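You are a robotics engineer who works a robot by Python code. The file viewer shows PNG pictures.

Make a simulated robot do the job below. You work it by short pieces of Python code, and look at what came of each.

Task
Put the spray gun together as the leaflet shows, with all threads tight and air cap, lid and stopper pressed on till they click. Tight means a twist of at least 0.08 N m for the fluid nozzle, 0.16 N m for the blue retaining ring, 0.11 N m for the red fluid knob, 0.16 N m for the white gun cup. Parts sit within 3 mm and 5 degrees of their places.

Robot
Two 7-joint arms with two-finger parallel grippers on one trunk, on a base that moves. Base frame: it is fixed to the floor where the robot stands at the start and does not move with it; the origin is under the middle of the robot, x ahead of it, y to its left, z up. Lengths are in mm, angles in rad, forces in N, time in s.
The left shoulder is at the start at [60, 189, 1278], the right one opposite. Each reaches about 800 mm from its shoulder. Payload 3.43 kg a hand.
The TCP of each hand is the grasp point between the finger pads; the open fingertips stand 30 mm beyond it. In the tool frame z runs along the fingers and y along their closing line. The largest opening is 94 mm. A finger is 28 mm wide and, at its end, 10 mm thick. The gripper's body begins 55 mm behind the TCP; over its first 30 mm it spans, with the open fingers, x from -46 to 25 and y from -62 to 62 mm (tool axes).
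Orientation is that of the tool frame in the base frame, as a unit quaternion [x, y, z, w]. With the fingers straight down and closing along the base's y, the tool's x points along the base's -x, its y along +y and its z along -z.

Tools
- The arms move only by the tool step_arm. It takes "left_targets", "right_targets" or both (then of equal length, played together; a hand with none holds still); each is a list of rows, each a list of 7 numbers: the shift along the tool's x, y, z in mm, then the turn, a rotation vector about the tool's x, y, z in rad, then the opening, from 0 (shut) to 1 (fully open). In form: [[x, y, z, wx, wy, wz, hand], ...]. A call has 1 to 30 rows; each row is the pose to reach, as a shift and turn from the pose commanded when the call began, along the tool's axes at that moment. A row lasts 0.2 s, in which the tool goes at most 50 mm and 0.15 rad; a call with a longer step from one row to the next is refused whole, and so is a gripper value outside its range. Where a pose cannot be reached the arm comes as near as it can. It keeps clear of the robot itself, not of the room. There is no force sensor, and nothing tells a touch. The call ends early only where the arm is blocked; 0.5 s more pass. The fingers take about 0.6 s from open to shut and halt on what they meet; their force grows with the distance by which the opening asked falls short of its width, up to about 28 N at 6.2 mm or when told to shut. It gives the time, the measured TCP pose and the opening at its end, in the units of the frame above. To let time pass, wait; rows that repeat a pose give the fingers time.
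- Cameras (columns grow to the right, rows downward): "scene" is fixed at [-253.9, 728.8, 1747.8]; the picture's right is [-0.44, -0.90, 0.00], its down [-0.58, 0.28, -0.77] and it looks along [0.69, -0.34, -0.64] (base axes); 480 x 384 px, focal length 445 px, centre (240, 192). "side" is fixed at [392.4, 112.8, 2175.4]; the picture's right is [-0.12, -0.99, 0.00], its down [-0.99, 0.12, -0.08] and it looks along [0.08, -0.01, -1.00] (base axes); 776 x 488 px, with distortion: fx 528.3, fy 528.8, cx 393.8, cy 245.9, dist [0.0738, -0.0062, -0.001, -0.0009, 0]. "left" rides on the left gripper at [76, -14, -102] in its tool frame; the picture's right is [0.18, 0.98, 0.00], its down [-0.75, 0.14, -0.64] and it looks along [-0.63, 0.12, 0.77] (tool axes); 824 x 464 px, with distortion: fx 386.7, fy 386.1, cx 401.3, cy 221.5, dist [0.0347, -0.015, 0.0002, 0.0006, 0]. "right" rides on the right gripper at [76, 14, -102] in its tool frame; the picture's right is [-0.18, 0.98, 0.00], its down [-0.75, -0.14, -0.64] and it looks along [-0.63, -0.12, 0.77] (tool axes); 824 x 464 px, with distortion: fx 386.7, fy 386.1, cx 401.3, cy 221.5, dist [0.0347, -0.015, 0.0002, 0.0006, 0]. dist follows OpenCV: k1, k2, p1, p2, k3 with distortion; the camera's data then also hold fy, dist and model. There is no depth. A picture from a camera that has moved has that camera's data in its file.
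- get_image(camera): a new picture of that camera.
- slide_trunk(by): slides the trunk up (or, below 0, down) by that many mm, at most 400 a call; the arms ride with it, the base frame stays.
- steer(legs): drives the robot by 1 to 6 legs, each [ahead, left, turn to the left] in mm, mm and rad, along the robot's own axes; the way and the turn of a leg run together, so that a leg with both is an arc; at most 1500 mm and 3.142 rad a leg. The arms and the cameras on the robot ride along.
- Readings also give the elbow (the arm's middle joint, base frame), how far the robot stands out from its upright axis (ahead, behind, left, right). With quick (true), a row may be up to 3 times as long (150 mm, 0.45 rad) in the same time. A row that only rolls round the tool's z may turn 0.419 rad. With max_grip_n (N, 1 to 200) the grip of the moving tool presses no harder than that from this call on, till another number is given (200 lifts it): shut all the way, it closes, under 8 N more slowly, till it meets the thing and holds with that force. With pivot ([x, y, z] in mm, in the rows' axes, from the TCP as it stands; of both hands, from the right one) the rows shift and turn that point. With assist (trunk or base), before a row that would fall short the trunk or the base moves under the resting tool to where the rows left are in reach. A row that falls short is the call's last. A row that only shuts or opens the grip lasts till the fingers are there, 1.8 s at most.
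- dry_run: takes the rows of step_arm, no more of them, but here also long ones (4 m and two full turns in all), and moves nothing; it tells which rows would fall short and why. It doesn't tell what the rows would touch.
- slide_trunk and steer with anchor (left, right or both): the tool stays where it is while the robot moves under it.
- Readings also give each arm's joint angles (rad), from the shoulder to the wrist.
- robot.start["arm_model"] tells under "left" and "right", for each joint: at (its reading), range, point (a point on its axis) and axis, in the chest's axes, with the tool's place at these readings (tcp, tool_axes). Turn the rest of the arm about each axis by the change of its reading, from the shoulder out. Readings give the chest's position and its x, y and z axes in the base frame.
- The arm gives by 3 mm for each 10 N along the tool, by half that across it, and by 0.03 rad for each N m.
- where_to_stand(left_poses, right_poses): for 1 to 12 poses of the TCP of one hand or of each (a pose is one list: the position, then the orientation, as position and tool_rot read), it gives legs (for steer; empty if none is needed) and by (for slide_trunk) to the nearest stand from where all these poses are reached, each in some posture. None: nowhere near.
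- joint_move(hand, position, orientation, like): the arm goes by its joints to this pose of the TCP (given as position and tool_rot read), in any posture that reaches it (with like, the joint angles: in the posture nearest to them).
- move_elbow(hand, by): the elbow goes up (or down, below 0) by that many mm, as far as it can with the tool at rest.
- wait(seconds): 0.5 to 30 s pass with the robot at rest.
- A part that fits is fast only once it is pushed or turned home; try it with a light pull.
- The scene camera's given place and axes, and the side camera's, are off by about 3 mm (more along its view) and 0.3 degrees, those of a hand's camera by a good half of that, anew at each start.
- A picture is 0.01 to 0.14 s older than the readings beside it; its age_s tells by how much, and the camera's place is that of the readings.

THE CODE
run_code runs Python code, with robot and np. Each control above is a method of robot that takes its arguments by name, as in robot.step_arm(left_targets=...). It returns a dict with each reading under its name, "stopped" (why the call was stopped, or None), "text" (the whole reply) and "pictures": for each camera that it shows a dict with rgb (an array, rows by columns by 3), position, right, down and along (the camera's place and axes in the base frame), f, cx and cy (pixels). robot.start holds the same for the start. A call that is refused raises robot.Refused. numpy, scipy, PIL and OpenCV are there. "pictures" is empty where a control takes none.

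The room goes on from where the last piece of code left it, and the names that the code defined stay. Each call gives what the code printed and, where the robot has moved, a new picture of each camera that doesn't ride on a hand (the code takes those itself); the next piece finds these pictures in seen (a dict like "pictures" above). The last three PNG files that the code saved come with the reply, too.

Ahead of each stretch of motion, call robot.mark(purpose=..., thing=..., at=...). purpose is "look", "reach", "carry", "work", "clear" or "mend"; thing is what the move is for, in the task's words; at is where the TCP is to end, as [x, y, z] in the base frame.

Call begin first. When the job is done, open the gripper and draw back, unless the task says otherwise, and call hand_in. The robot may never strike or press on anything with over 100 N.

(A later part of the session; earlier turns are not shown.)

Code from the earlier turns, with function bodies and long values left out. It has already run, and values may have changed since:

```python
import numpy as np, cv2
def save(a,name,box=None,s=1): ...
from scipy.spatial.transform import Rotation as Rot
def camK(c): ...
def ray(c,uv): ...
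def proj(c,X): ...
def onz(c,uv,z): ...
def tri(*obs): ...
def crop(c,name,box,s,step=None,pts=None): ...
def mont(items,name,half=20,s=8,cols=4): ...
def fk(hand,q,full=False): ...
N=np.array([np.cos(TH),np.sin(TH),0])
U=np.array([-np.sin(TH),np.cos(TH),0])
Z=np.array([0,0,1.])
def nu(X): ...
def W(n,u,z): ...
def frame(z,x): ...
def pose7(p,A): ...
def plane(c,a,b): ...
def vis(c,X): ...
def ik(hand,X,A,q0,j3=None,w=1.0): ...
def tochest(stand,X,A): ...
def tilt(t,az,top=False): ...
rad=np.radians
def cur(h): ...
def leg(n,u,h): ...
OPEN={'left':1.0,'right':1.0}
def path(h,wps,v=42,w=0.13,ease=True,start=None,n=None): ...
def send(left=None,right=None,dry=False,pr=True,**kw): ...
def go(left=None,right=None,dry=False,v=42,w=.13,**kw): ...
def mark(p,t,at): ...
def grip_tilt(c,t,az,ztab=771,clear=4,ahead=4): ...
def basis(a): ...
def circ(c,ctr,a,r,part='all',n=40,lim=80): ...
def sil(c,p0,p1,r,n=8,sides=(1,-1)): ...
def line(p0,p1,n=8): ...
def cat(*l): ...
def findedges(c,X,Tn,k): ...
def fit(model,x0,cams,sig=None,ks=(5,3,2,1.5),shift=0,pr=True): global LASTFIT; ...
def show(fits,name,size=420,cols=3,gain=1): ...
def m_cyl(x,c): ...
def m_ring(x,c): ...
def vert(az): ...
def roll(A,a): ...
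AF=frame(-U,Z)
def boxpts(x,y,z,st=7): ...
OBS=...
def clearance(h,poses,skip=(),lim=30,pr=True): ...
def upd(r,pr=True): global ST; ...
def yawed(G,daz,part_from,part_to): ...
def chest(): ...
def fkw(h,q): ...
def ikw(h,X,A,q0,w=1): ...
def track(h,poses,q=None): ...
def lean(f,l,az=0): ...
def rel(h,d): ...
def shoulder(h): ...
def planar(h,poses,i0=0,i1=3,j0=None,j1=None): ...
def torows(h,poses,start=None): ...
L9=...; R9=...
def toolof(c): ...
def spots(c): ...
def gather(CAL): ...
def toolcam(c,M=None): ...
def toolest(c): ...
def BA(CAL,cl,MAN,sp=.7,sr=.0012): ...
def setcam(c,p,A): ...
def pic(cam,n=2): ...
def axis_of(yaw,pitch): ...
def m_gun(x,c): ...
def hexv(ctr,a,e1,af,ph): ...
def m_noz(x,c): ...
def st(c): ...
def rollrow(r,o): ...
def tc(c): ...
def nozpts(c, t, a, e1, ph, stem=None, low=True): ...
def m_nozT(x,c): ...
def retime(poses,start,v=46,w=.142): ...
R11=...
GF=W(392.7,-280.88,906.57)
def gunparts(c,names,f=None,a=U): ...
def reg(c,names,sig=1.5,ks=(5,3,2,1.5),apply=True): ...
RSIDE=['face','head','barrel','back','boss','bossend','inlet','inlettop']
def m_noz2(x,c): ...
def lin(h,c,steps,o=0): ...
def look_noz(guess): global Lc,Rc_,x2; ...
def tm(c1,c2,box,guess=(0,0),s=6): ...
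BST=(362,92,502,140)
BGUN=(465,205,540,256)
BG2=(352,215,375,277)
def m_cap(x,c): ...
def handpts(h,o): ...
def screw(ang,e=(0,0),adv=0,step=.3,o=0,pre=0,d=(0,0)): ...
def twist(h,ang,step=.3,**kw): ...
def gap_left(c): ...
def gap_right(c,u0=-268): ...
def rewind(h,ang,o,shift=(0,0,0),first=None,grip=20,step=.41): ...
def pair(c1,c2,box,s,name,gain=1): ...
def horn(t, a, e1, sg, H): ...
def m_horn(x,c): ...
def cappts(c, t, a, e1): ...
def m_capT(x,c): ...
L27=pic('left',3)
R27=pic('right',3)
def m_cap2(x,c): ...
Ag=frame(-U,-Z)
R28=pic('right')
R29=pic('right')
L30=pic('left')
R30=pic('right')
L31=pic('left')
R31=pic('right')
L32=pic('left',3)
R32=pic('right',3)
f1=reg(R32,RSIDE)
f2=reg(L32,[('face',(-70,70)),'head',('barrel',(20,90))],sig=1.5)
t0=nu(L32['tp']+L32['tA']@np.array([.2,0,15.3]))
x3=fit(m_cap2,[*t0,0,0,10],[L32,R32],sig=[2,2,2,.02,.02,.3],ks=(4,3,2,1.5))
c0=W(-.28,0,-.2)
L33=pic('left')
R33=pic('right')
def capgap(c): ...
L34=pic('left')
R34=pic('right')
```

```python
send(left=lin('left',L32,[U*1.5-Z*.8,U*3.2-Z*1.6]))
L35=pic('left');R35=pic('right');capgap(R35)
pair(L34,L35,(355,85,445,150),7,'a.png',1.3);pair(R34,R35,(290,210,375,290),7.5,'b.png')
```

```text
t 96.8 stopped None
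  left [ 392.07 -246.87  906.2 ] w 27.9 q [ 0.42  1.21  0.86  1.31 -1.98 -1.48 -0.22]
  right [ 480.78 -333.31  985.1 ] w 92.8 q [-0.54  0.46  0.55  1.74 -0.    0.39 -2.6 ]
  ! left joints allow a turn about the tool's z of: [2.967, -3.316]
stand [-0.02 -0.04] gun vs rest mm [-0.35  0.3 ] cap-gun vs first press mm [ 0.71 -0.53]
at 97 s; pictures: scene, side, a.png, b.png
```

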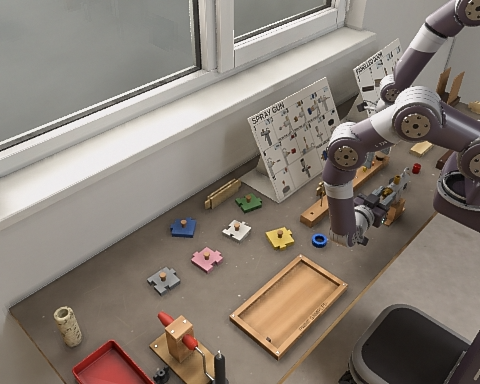

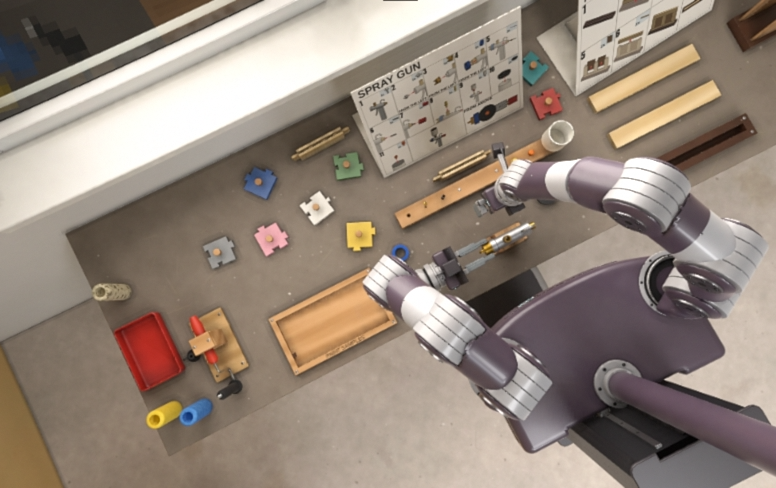

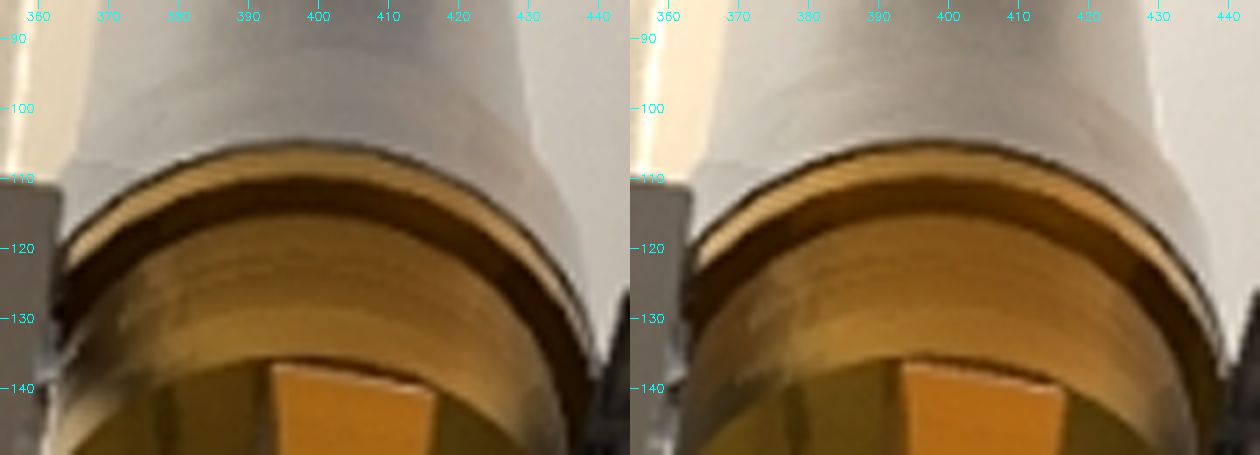

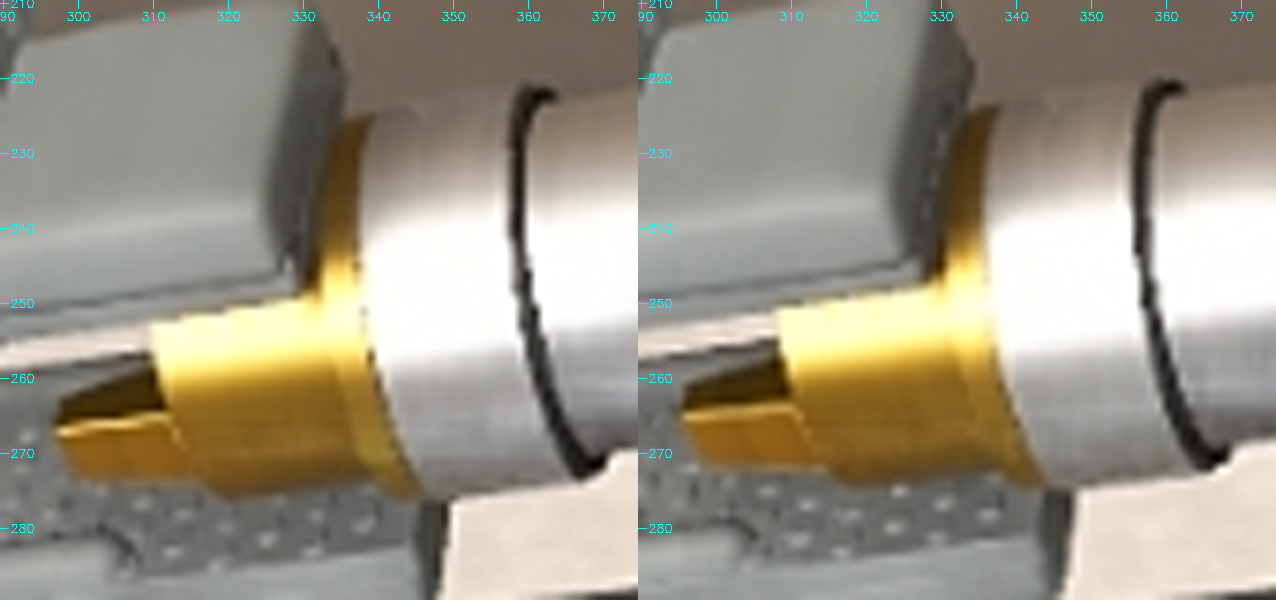

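```python
send(left=lin('left',L32,[U*1.8-Z*.7]))
L36=pic('left');R36=pic('right')
s=tm(R35,R36,BST);print(s,tm(R35,R36,BG2),tm(R35,R36,(294,256,316,275)),tm(R35,R36,BGUN));print('gun vs rest',tm(R27,R36,BG2)[:2]-tm(R27,R36,BST)[:2]*1.3)
pair(L35,L36,(355,85,445,150),7,'a.png',1.3);pair(R35,R36,(290,210,375,290),7.5,'b.png')
```

```text
t 97.4 stopped None
  left [ 392.22 -242.12  904.2 ] w 27.9 q [ 0.43  1.21  0.86  1.31 -1.99 -1.47 -0.22]
  right [ 481.38 -333.43  983.6 ] w 92.8 q [-0.54  0.46  0.55  1.74 -0.    0.39 -2.6 ]
  ! left joints allow a turn about the tool's z of: [2.967, -3.316]
[ 0.48 -0.14  0.98] [-0.49 -0.13  0.96] [-4.12 -0.19  0.96] [-0.39  0.57  0.96]
gun vs rest [-1.68  0.28]
at 97 s; pictures: scene, side, a.png, b.png
```

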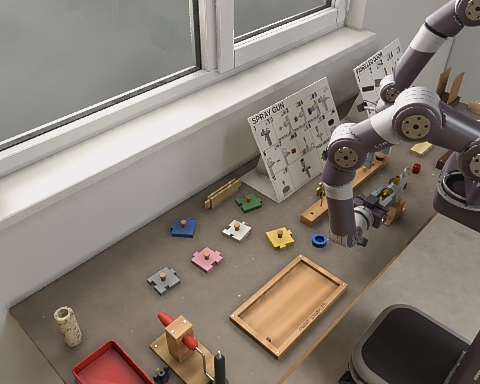

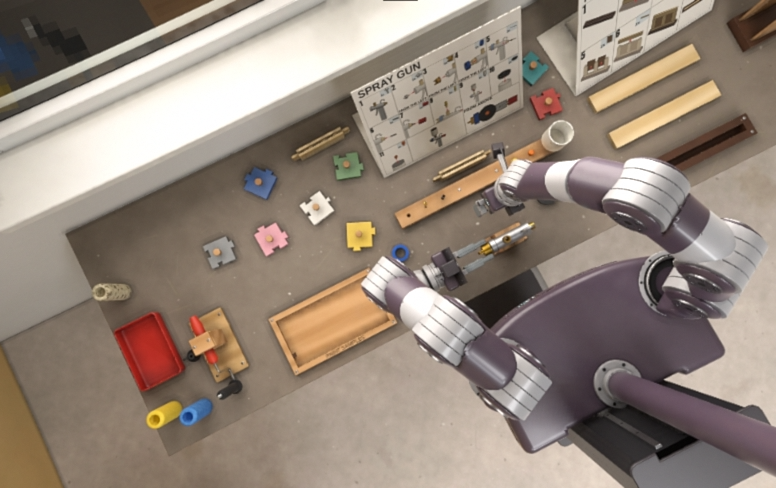

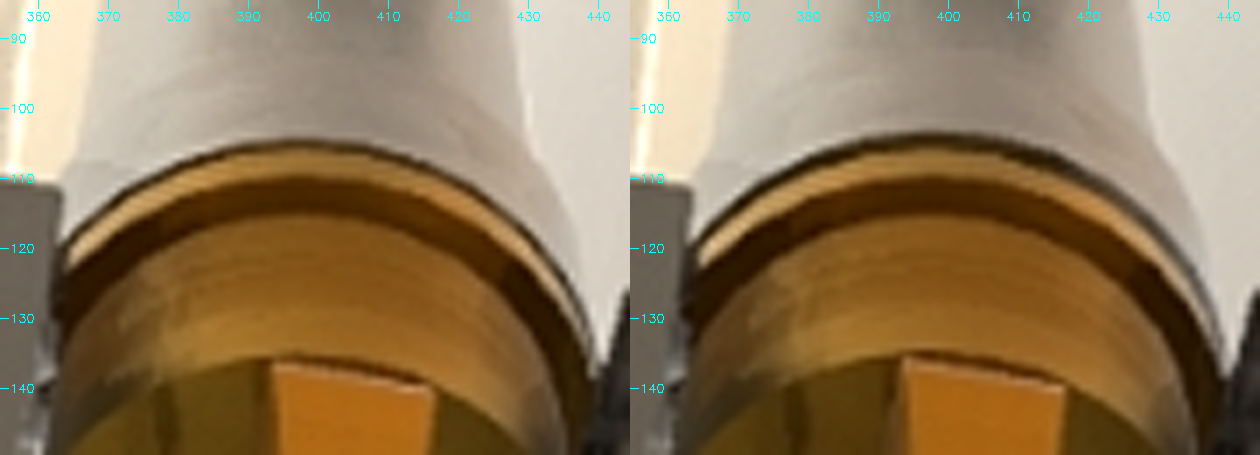

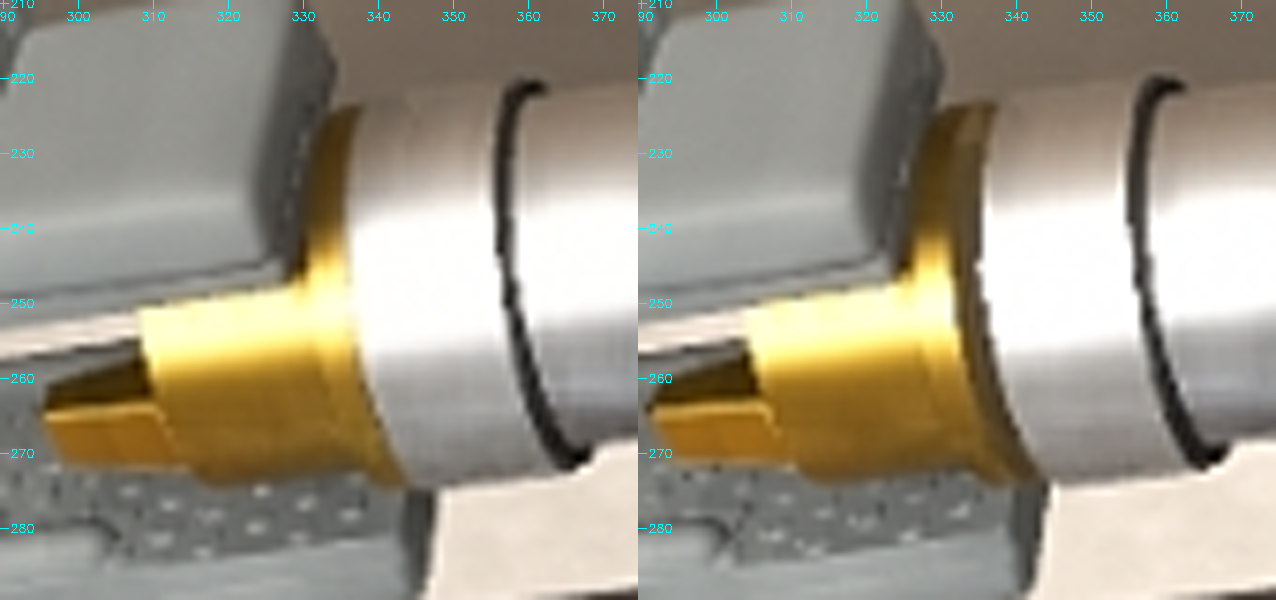

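```python
mark('mend','air cap',GF+U*52)
send(left=lin('left',L32,[U*7+Z*.6,U*15+Z*1.2]))
L37=pic('left',3);R37=pic('right',3)
print('vs rest: stand',tm(R27,R37,BST),'groove',tm(R27,R37,BG2),'rear',tm(R27,R37,BGUN))
setcam(R37,R11['tp'],R11['tA']);f1=reg(R37,RSIDE)
f2=reg(L37,[('face',(-70,70)),'head',('barrel',(20,90))],sig=1.5)
t0=nu(L37['tp']+L37['tA']@np.array([-.4,0,16.3]))
x3=fit(m_cap2,[*t0,0,0,10],[L37,R37],sig=[2,2,2,.02,.02,.3],ks=(4,3,2,1.5))
show(f1+f2+LASTFIT,'a.png',560,2)
print('cap in tool',L37['tA'].T@(W(*x3[:3])-L37['tp']),'tilt',x3[3:5]*1000)
off=nu(W(*x3[:3])-axis_of(x3[3],x3[4])*17.74-GF);print('flange rel face',off)
t_=tc(L37);print('roll of tool',np.degrees(Rot.from_matrix(Ag.T@L37['tA']).as_rotvec()),'cap in hand',tm(L27,L37,(378,128,420,160)),tm(L27,L37,(378,180,405,218)))
```

```text
t 98.2 stopped None
  left [ 393.72 -229.36  906.3 ] w 27.9 q [ 0.48  1.22  0.84  1.3  -2.04 -1.47 -0.2 ]
  right [ 481.34 -333.52  983.6 ] w 92.8 q [-0.54  0.46  0.55  1.74 -0.    0.39 -2.6 ]
  ! left joints allow a turn about the tool's z of: [2.967, -3.316]
vs rest: stand [ 0.53 -0.2   0.98] groove [-0.95 -0.04  0.99] rear [-1.    0.72  0.97]
fit [ 0.24  0.61 -0.05] rms 0.53 n ['134/146'] 
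fit [-0.14 -0.74  0.27] rms 0.42 n ['51/58'] 
fit [ 393.38 -245.83  907.44   -0.02    0.      9.98] rms 0.76 n ['49/63', '58/63'] 
cap in tool [-1.75  0.72 18.13] tilt [-17.52   4.23]
flange rel face [ 0.99 17.31  0.79]
roll of tool [-0.34  0.07 -0.01] cap in hand [0.36 1.75 0.97] [0.1  2.27 0.99]
at 98 s; pictures: scene, side, a.png
```

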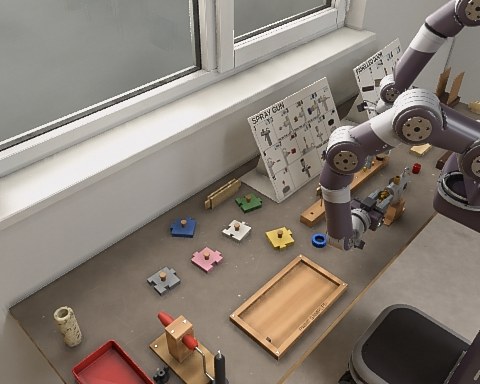

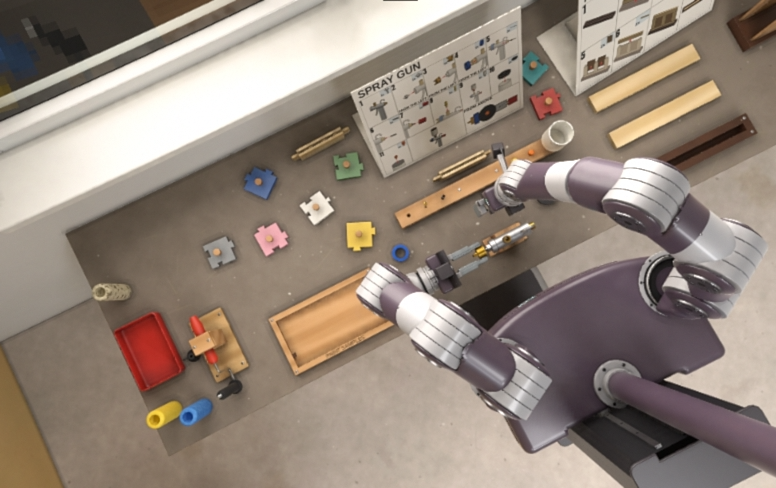

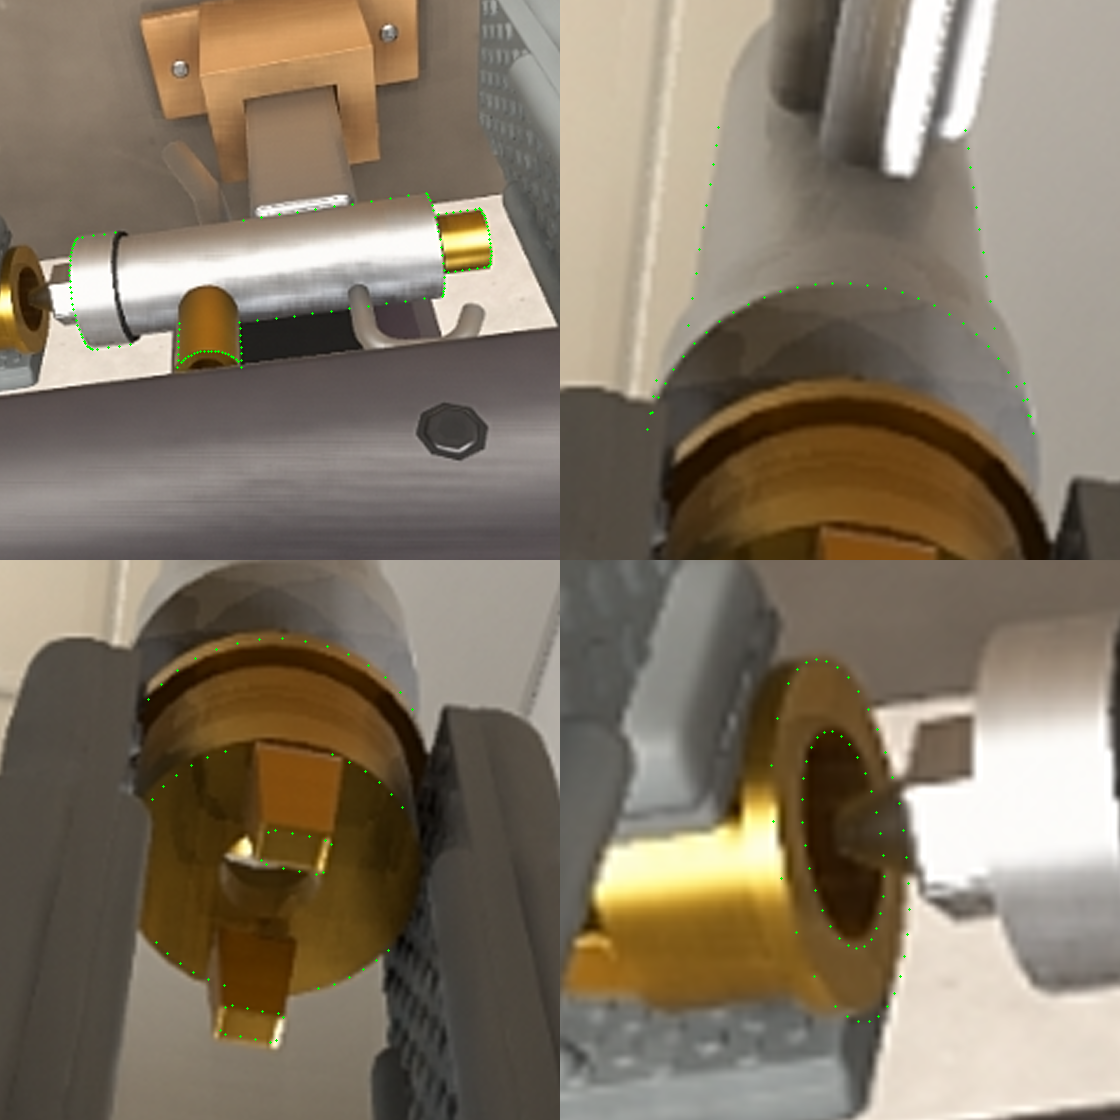

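```python
def joint(Lc,Rc,gunnames,partR,p0,sig=3,ks=(5,4,3,2,1.5)):
    """unknown: position of the working tool; its own camera sees the gun, the other camera sees the part"""
    A=Lc['tA'];pref=Lc['tp'].copy()
    def m(x,c):
        p=W(*x)
        if c is Lc: return cat(*gunparts(c,gunnames,GF+pref-p))
        return partR(c,p,A)
    x=fit(m,nu(p0),[Lc,Rc],sig=[sig]*3,ks=ks);f=LASTFIT;setcam(Lc,W(*x),A);return f
def capR(c,p,A):
    b=p+A@np.array([-.25,.1,16.3+17.74]);a=A[:,2]
    return cat(circ(c,b,a,10,n=30),circ(c,b,a,16.64,(70,290),n=50),circ(c,b,a,16.64,(-60,60),n=16))
f=joint(L37,R37,[('face',(-70,70)),'head',('barrel',(20,90))],capR,GF+U*52)
show(f,'a.png',560,2);off=nu(L37['tp']+L37['tA']@np.array([-.25,.1,34.04])-GF);print(off)
```

```text
fit [ 392.72 -229.11  906.11] rms 0.49 n ['51/58', '59/63'] 
[ 0.33 17.73 -0.25]
at 98 s; pictures: a.png
```

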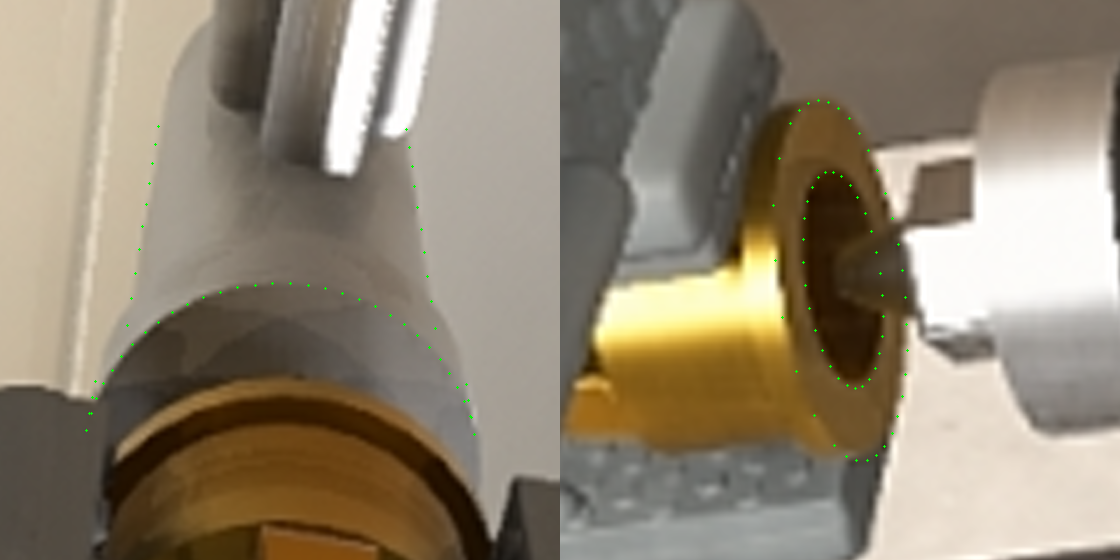

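```python
mark('work','air cap',GF+U*30)
c0=W(-.33,0,.3)
send(left=lin('left',L37,[c0-U*6,c0-U*12,c0-U*17,c0-U*21.5+Z*1.1,c0-U*25.5+Z*1.4,c0-U*29.7+Z*1.4]))
R38=pic('right');capgap(R38)
rows=lin('left',L37,[U*5.5,U*11-Z*1.0]);rows.append(rollrow(rows[-1],.5))
mark('clear','air cap',GF+U*70)
send(left=rows)
L39=pic('left',3);R39=pic('right',3);capgap(R39)
pair(L35,L39,(350,85,450,225),6,'a.png',1.3);pair(R35,R39,(290,210,375,290),7.5,'b.png')
```

```text
t 99.9 stopped None
  left [ 393.31 -248.71  909.1 ] w 27.9 q [ 0.39  1.2   0.87  1.32 -1.95 -1.48 -0.23]
  right [ 480.97 -331.36  985.6 ] w 92.8 q [-0.53  0.46  0.55  1.75  0.    0.39 -2.61]
  ! left joints allow a turn about the tool's z of: [2.967, -3.316]
stand [ 1.99 -0.77] gun vs rest mm [2.68 0.74] cap-gun vs first press mm [-0.04 -0.03]
t 100.8 stopped None
  left [ 392.3  -245.67  906.7 ] w 46.8 q [ 0.42  1.2   0.86  1.32 -1.97 -1.47 -0.22]
  right [ 480.34 -333.05  984.4 ] w 92.8 q [-0.54  0.46  0.55  1.74 -0.    0.4  -2.6 ]
  ! left joints allow a turn about the tool's z of: [2.967, -3.316]
stand [ 0.27 -0.01] gun vs rest mm [-1.28  0.  ] cap-gun vs first press mm [ 1.01 -0.86]
at 101 s; pictures: scene, side, a.png, b.png
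```

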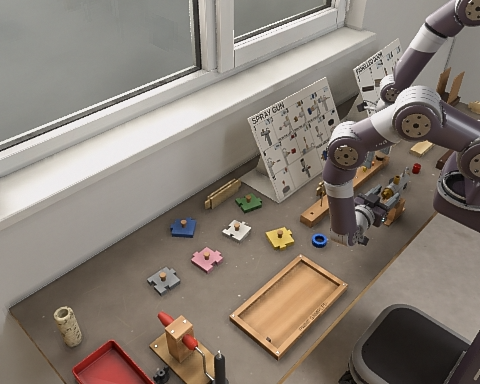

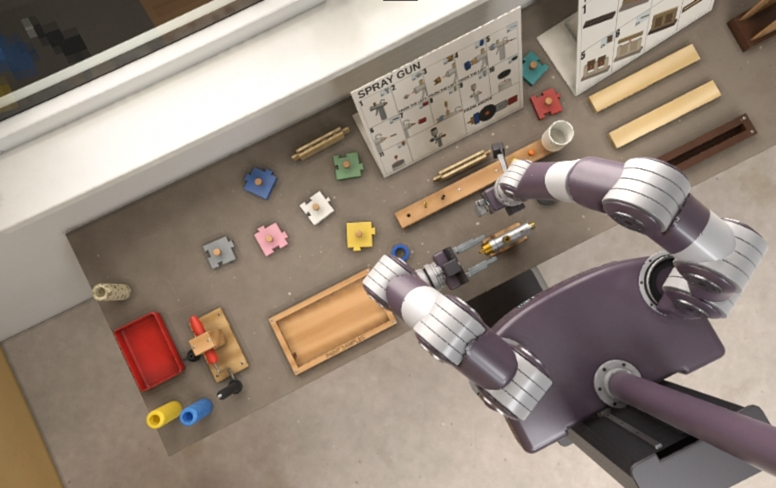

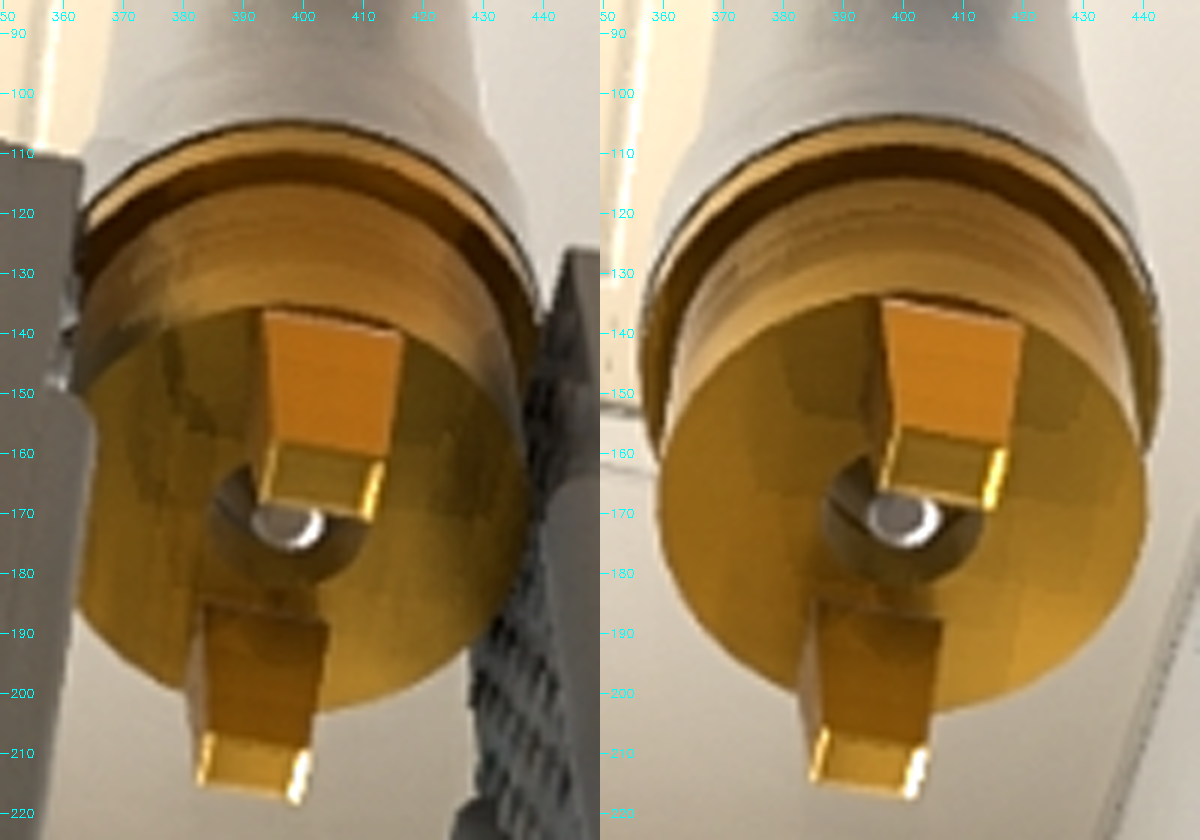

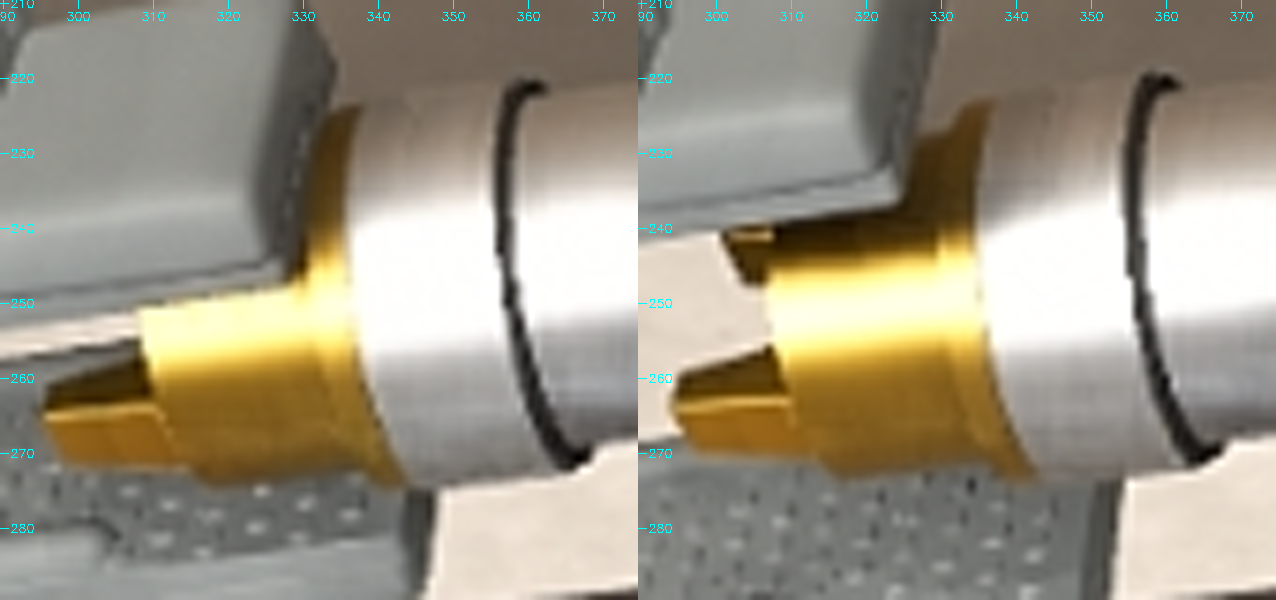

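```python
xr4=fit(m_ring,[482,-87,770,17,21.3,14.6],[L9,R9],sig=[5,5,.5,.5,.3,.5],ks=(6,4,2,1.5),shift=.3);ff=LASTFIT
OBS['capon']=('b',(376,410),(-281,-249),924);OBS.pop('nozzle',None)
pG=W(xr4[0],xr4[1],802.5);AG=vert(rad(0))
p,A=st(L39);OPEN['left']=.5
pl=path('left',[(p+U*32,A,.55,28),(W(440,-140,905),frame(-U*.5-Z+N*.25,-N+U*.4),.62),(pG+Z*50,AG,.62)],v=42,w=.14,start=st(L39))
pl=retime(pl,st(L39));clearance('left',pl,skip=('gun',))
pre=GF+U*(32.5+33)
A1=Rot.from_rotvec(np.cross(-Z,N*.7-U*.7)*.3).as_matrix()@AG
pl2=path('left',[(pG+Z*25,AG,0),(pG+Z*70-U*15-N*15,A1),(pre+U*22+Z*3,AF),(pre,AF)],v=42,w=.14,start=(pG,AG))
full=pl[::2]+[pl[-1],(pG,AG,.6)]+pl2[::2]+[pl2[-1]]
send(left=torows('left',full,st(L39)),dry=True);print(track('left',pl)[-4:])
show(ff,'a.png',500)
```

```text
fit [486.14 -85.21 770.09  17.09  21.44  14.78] rms 0.35 n ['108/108', '108/108'] [[0.0, 0.0, 0.1], [-0.0, -0.0, -0.0]]
left 18 clear {('capon', 'fingers'): (6.7, 0)}
22 rows: every row is in reach
[[ 0.27  0.62  0.77  1.82 -1.08 -0.31  0.63  0.  ]
 [ 0.22  0.68  0.71  1.78 -1.04 -0.18  0.71  0.  ]
 [ 0.18  0.79  0.59  1.76 -1.01 -0.06  0.79  0.  ]
 [ 0.17  0.87  0.49  1.77 -0.98  0.    0.82  0.  ]]
at 101 s; pictures: scene, side, a.png
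```

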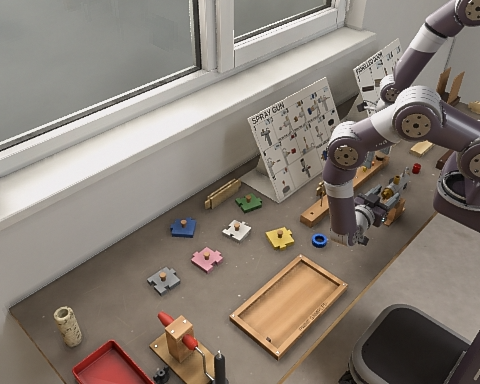

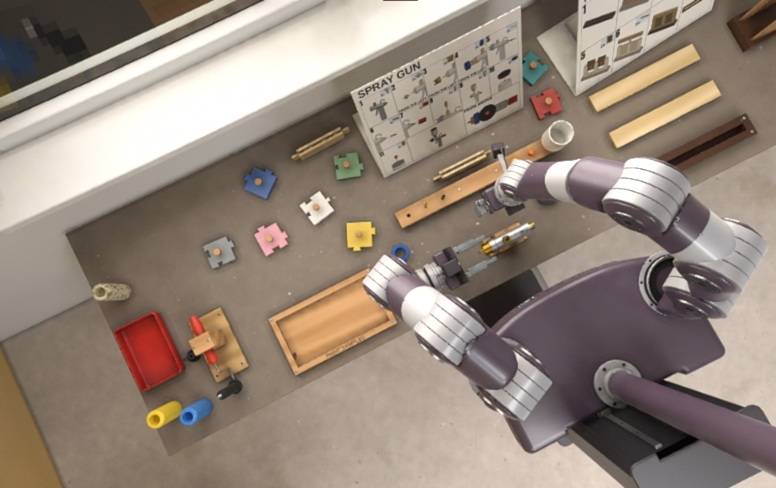

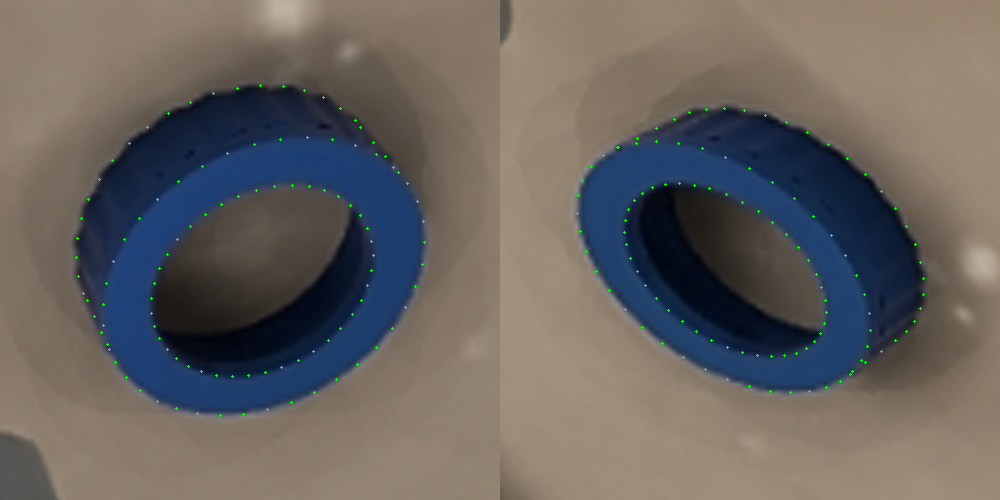

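```python
mark('reach','blue retaining ring',pG)
send(left=torows('left',pl,st(L39)))
L40=pic('left');R40=pic('right',3)
xr5=fit(m_ring,xr4,[L40],sig=[3,3,1,.1,.05,.05],ks=(4,2,1.5));show(LASTFIT,'a.png',500)
crop(R40,'b.png',(280,200,400,300),8)
pG=W(xr5[0],xr5[1],802.5)
pl=path('left',[(pG+Z*14,AG,.62),(pG,AG,.6,14)],v=26,start=st(L40))
rows=torows('left',pl,st(L40));rows.append(rollrow(rows[-1],0))
r=send(left=rows,dry=True)
if 'every row' in r['text'] and np.hypot(*(xr5-xr4)[:2])<4:
    send(left=rows,max_grip_n=22)
    L41=pic('left');print(nu(L41['tp']));crop(L41,'l.png',(310,70,490,240),5)
```

```text
t 104.9 stopped None
  left [486.48 -85.54 854.4 ] w 58.0 q [ 0.17  0.84  0.54  1.75 -0.98  0.    0.81]
  right [ 479.92 -333.32  984.4 ] w 92.8 q [-0.54  0.46  0.55  1.75 -0.01  0.39 -2.6 ]
  ! left joints allow a turn about the tool's z of: [5.585, -5.934]
fit [484.88 -84.84 770.86  17.12  21.44  14.8 ] rms 0.36 n ['105/108'] 
5 rows: every row is in reach
t 107.0 stopped None
  left [486.19 -84.9  800.7 ] w 41.9 q [ 0.17  0.95  0.68  1.52 -0.97 -0.    0.8 ]
  right [ 480.28 -333.23  984.3 ] w 92.8 q [-0.54  0.46  0.55  1.74 -0.    0.39 -2.6 ]
  ! left joints allow a turn about the tool's z of: [5.585, -5.934]
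[485.28 -85.08 801.73]
at 107 s; pictures: scene, side, a.png, b.png, l.png
```

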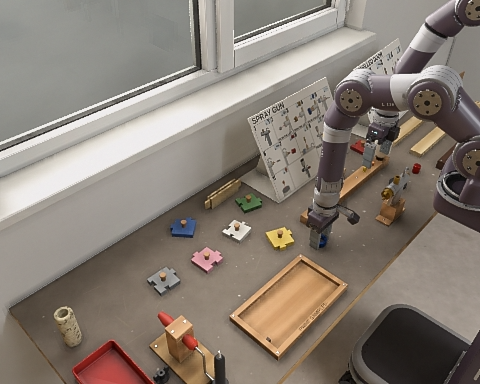

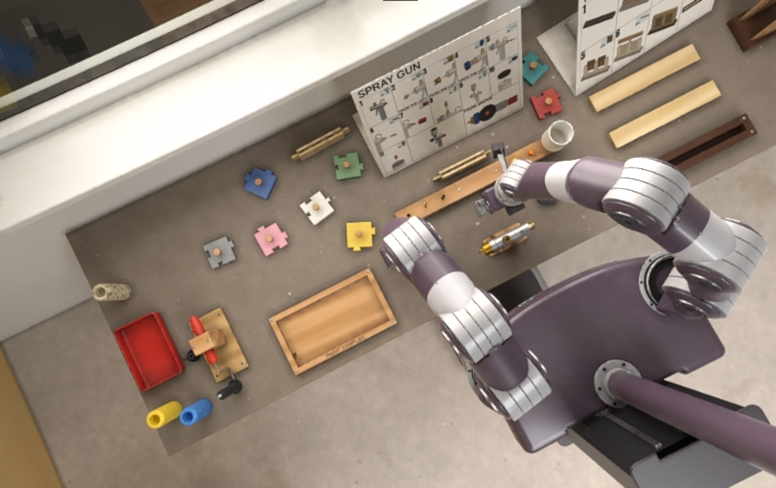

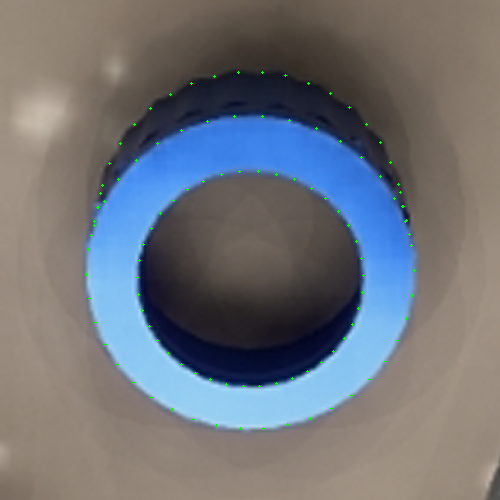

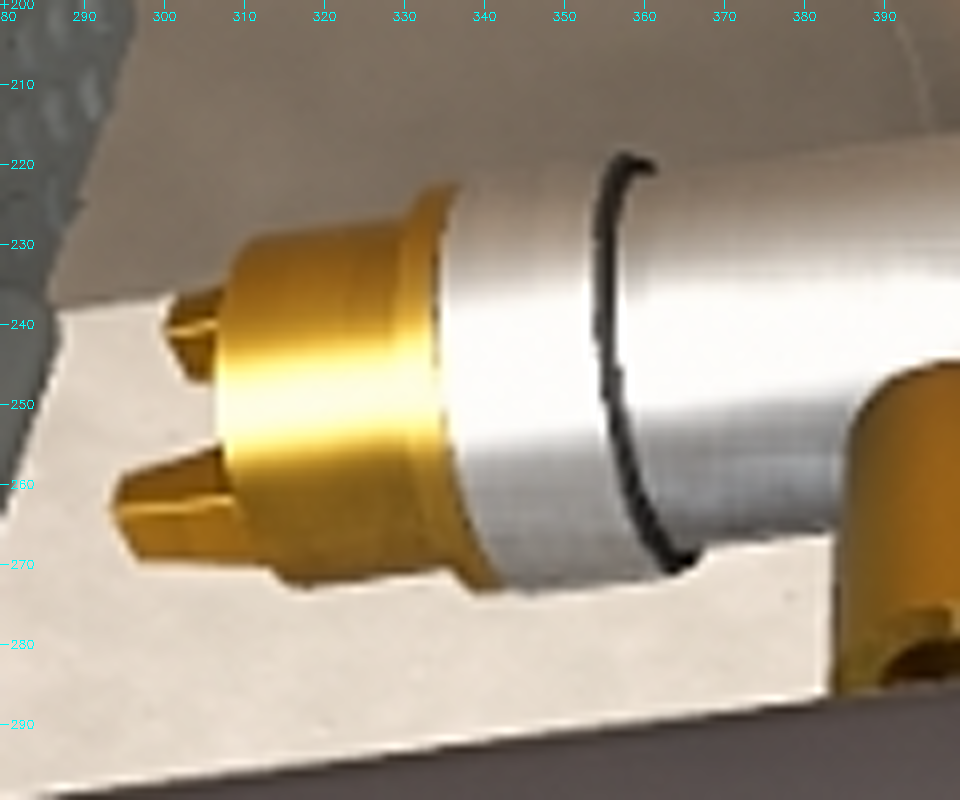

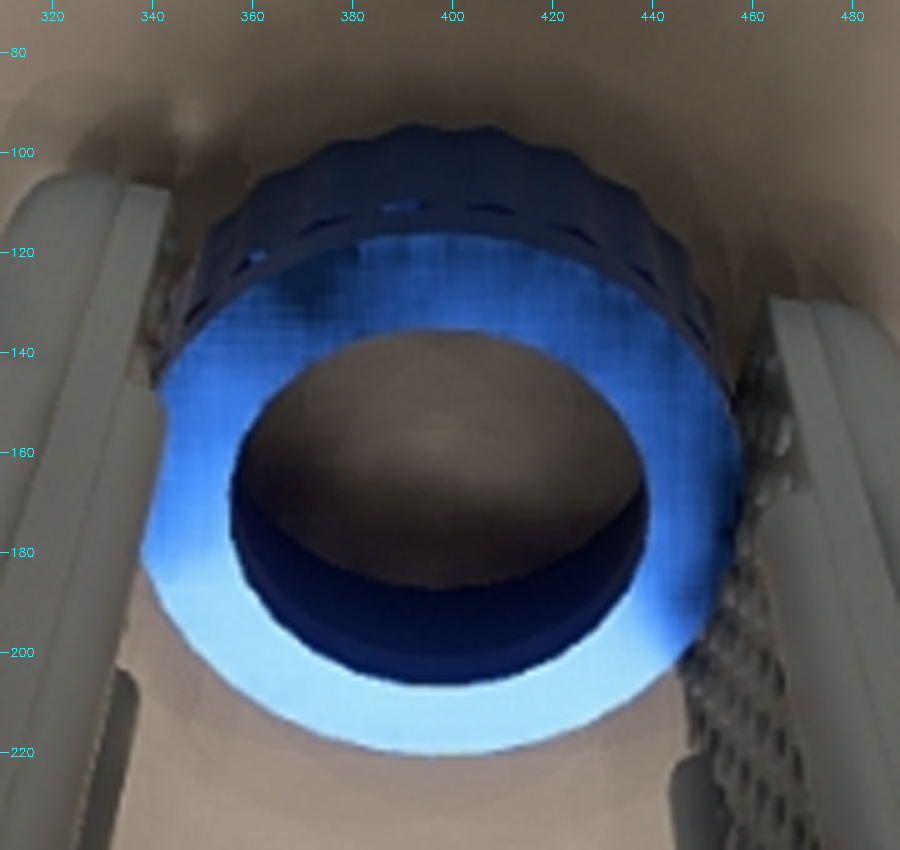

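```python
def ringpts(c,t,a):
    return [circ(c,t,a,14.8,n=40),circ(c,t,a,21.35,(-60,60),n=24),circ(c,t,a,21.35,(120,240),n=24),circ(c,t+a*17.1,a,21.45,'near',lim=50,n=24)]
def m_ringT(x,c):
    a=np.array([x[3],x[4],1]);a/=np.linalg.norm(a);return cat(*ringpts(c,np.array(x[:3]),a))
xrt=fit(m_ringT,[0,0,15,0,0],[tc(L41)],sig=[3,.3,1,.01,.01],ks=(4,2,1.5));show(LASTFIT,'a.png',500)
OBS.pop('ring',None)
p,A=st(L41);pre=GF+U*(xrt[2]+17.1+36)-AF[:,:2]@xrt[:2]-Z*1
A1=Rot.from_rotvec(np.cross(-Z,N*.7-U*.7)*.3).as_matrix()@A
pl=path('left',[(p+Z*25,A,0),(p+Z*70-U*15-N*15,roll(A1,-.25)),(pre+U*22+Z*3,AF),(pre,AF)],v=42,w=.14,start=st(L41));pl=retime(pl,st(L41))
clearance('left',pl)
rows=torows('left',pl,st(L41));r=send(left=rows,dry=True)
if 'every row' in r['text']:
    mark('carry','blue retaining ring',GF+U*22)
    send(left=rows)
    L42=pic('left',3);R42=pic('right',3);print(nu(L42['tp']-GF),Rot.from_matrix(AF.T@L42['tA']).as_rotvec()*1000)
    crop(L42,'b.png',(310,10,490,230),5);crop(R42,'c.png',(250,190,400,310),7)
```

```text
fit [ 0.56 -0.12 13.24 -0.01  0.  ] rms 0.31 n ['76/76'] 
left 19 clear {('table', 'fingers'): (18.9, 0), ('capon', 'fingers'): (4.5, 18)}
19 rows: every row is in reach
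t 111.3 stopped None
  left [ 390.84 -212.85  903.7 ] w 41.9 q [ 0.54  1.59  0.1   1.79 -2.08 -1.4   2.84]
  right [ 480.37 -333.27  984.3 ] w 92.8 q [-0.54  0.46  0.55  1.74 -0.    0.39 -2.6 ]
  ! left joints allow a turn about the tool's z of: [5.934, -0.175]
[-1.15 67.71 -0.05] [ 0.02 -0.75  5.59]
at 111 s; pictures: scene, side, a.png, b.png, c.png
```

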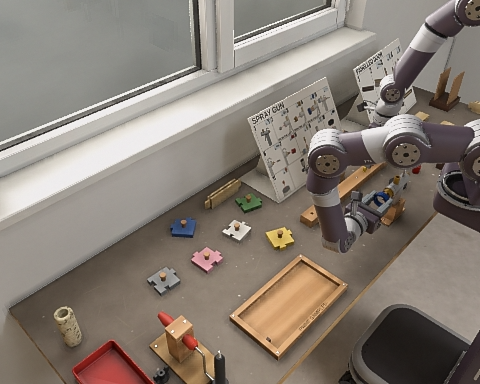

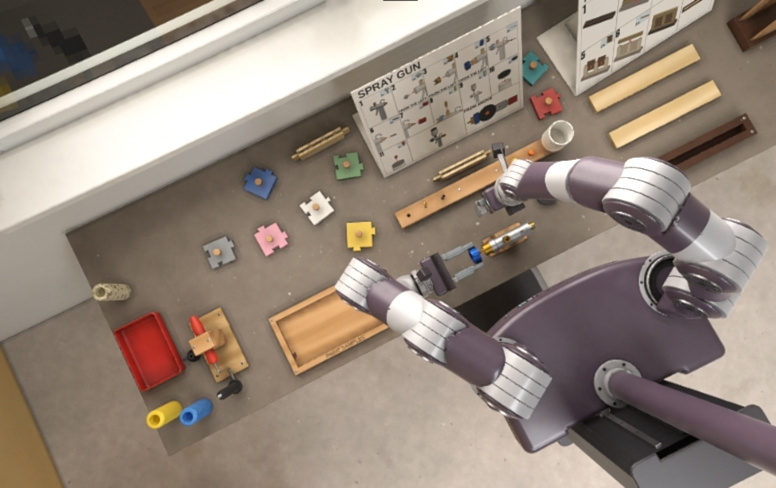

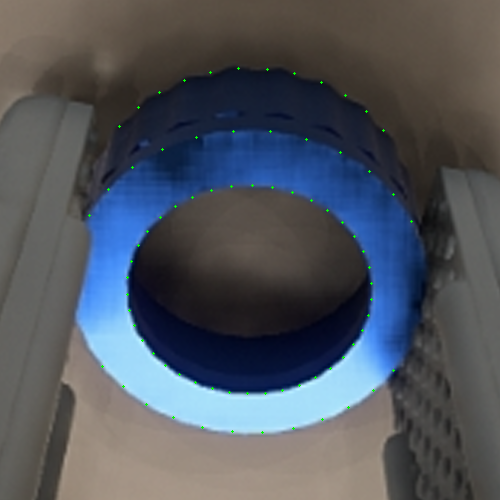

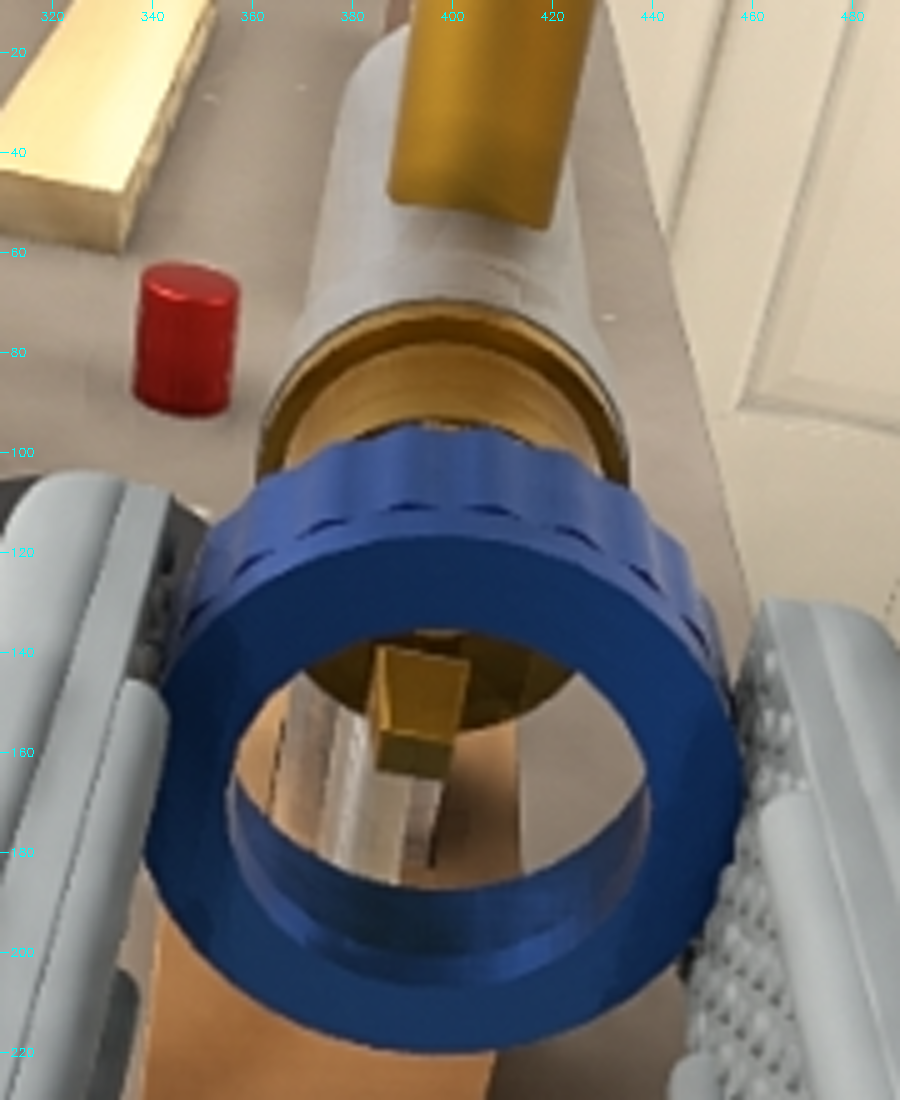

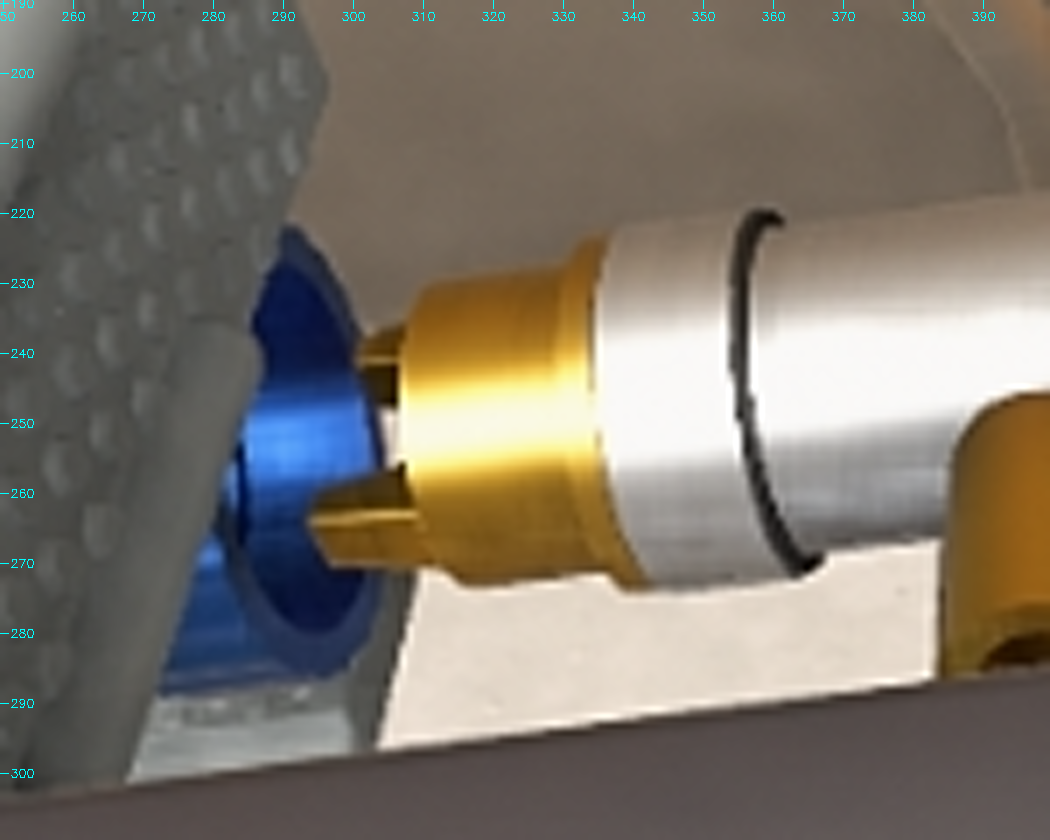

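```python
_gp=gunparts
def gunparts(c,names,f=None,a=U):
    f=GF if f is None else f;l=_gp(c,names,f,a)
    for nm in names:
        k,arg=(nm if isinstance(nm,tuple) else (nm,None))
        if k=='capbody': l.append(sil(c,f+a*5,f+a*17,14.38,6))
        if k=='capface': l.append(circ(c,f+a*17.8,a,14.38,arg or 'near',n=30))
        if k=='ringon': l.append(sil(c,f+a*arg[0],f+a*arg[1],21.4,6))
    return l
def joint2(Wc,Oc,wnames,onames,partO,p0=None,ks=(4,3,2,1.5),pitch0=0,sigp=.015,sigo=1.2):
    """Wc: working hand's picture, Oc: observer's. Gun face stays at GF. Unknown: working tool position, observer shift, gun yaw and pitch"""
    A=Wc['tA'];pref=Wc['tp'].copy();p0=pref if p0 is None else p0
    def m(x,c):
        p=W(*x[:3]);d=W(*x[3:6]);a=axis_of(x[6],x[7])
        if c is Wc: return cat(*gunparts(c,wnames,GF+pref-p,a))
        X,Tn=cat(*gunparts(c,onames,GF,a),*partO(c,p,A));return X-d,Tn
    x=fit(m,[*nu(p0),0,0,0,0,pitch0],[Wc,Oc],sig=[3,3,3,sigo,sigo,sigo,.006,sigp],ks=ks);f=LASTFIT
    setcam(Wc,W(*x[:3]),A);setcam(Oc,Oc['tp']+W(*x[3:6]),Oc['tA']);print('gun yaw,pitch mrad',x[6:]*1000);return f,axis_of(x[6],x[7])
def ringR(c,p,A):
    a=A@np.array([xrt[3],xrt[4],1]);b=p+A@xrt[:3]+a*17.1
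    return [circ(c,b,a,17.6,(-100,-30),n=16),circ(c,b,a,17.6,(30,130),n=20),circ(c,b,a,21.4,(50,120),n=14),circ(c,b,a,21.4,(-130,-95),n=10)]
setcam(R42,R11['tp']-W(0,1.2,-.5),R11['tA'])
LN=[('face',(-80,80)),('inlet',(15,36)),('barrel',(25,90)),('capface',(140,215))]
f,GA=joint2(L42,R42,LN,RSIDE+['capbody','capface'],ringR,p0=GF+W(-1.3,66,-1.5),pitch0=-.01)
show(f,'a.png',680,2)
a=L42['tA']@np.array([xrt[3],xrt[4],1]);b=L42['tp']+L42['tA']@xrt[:3]+a*17.1
print('ring back rel face',nu(b-GF),'on axis at that distance',nu(GA*((b-GF)@GA)),'ring axis',nu(-a)*1000)
```

```text
fit [ 392.15 -216.34  904.21   -0.24   -0.19    0.49    0.     -0.02] rms 0.44 n ['75/81', '187/203'] 
gun yaw,pitch mrad [  1.17 -16.65]
ring back rel face [-0.43 34.21 -1.91] on axis at that distance [ 0.04 34.23 -0.57] ring axis [  -0.02 1000.      5.83]
at 111 s; pictures: a.png
```

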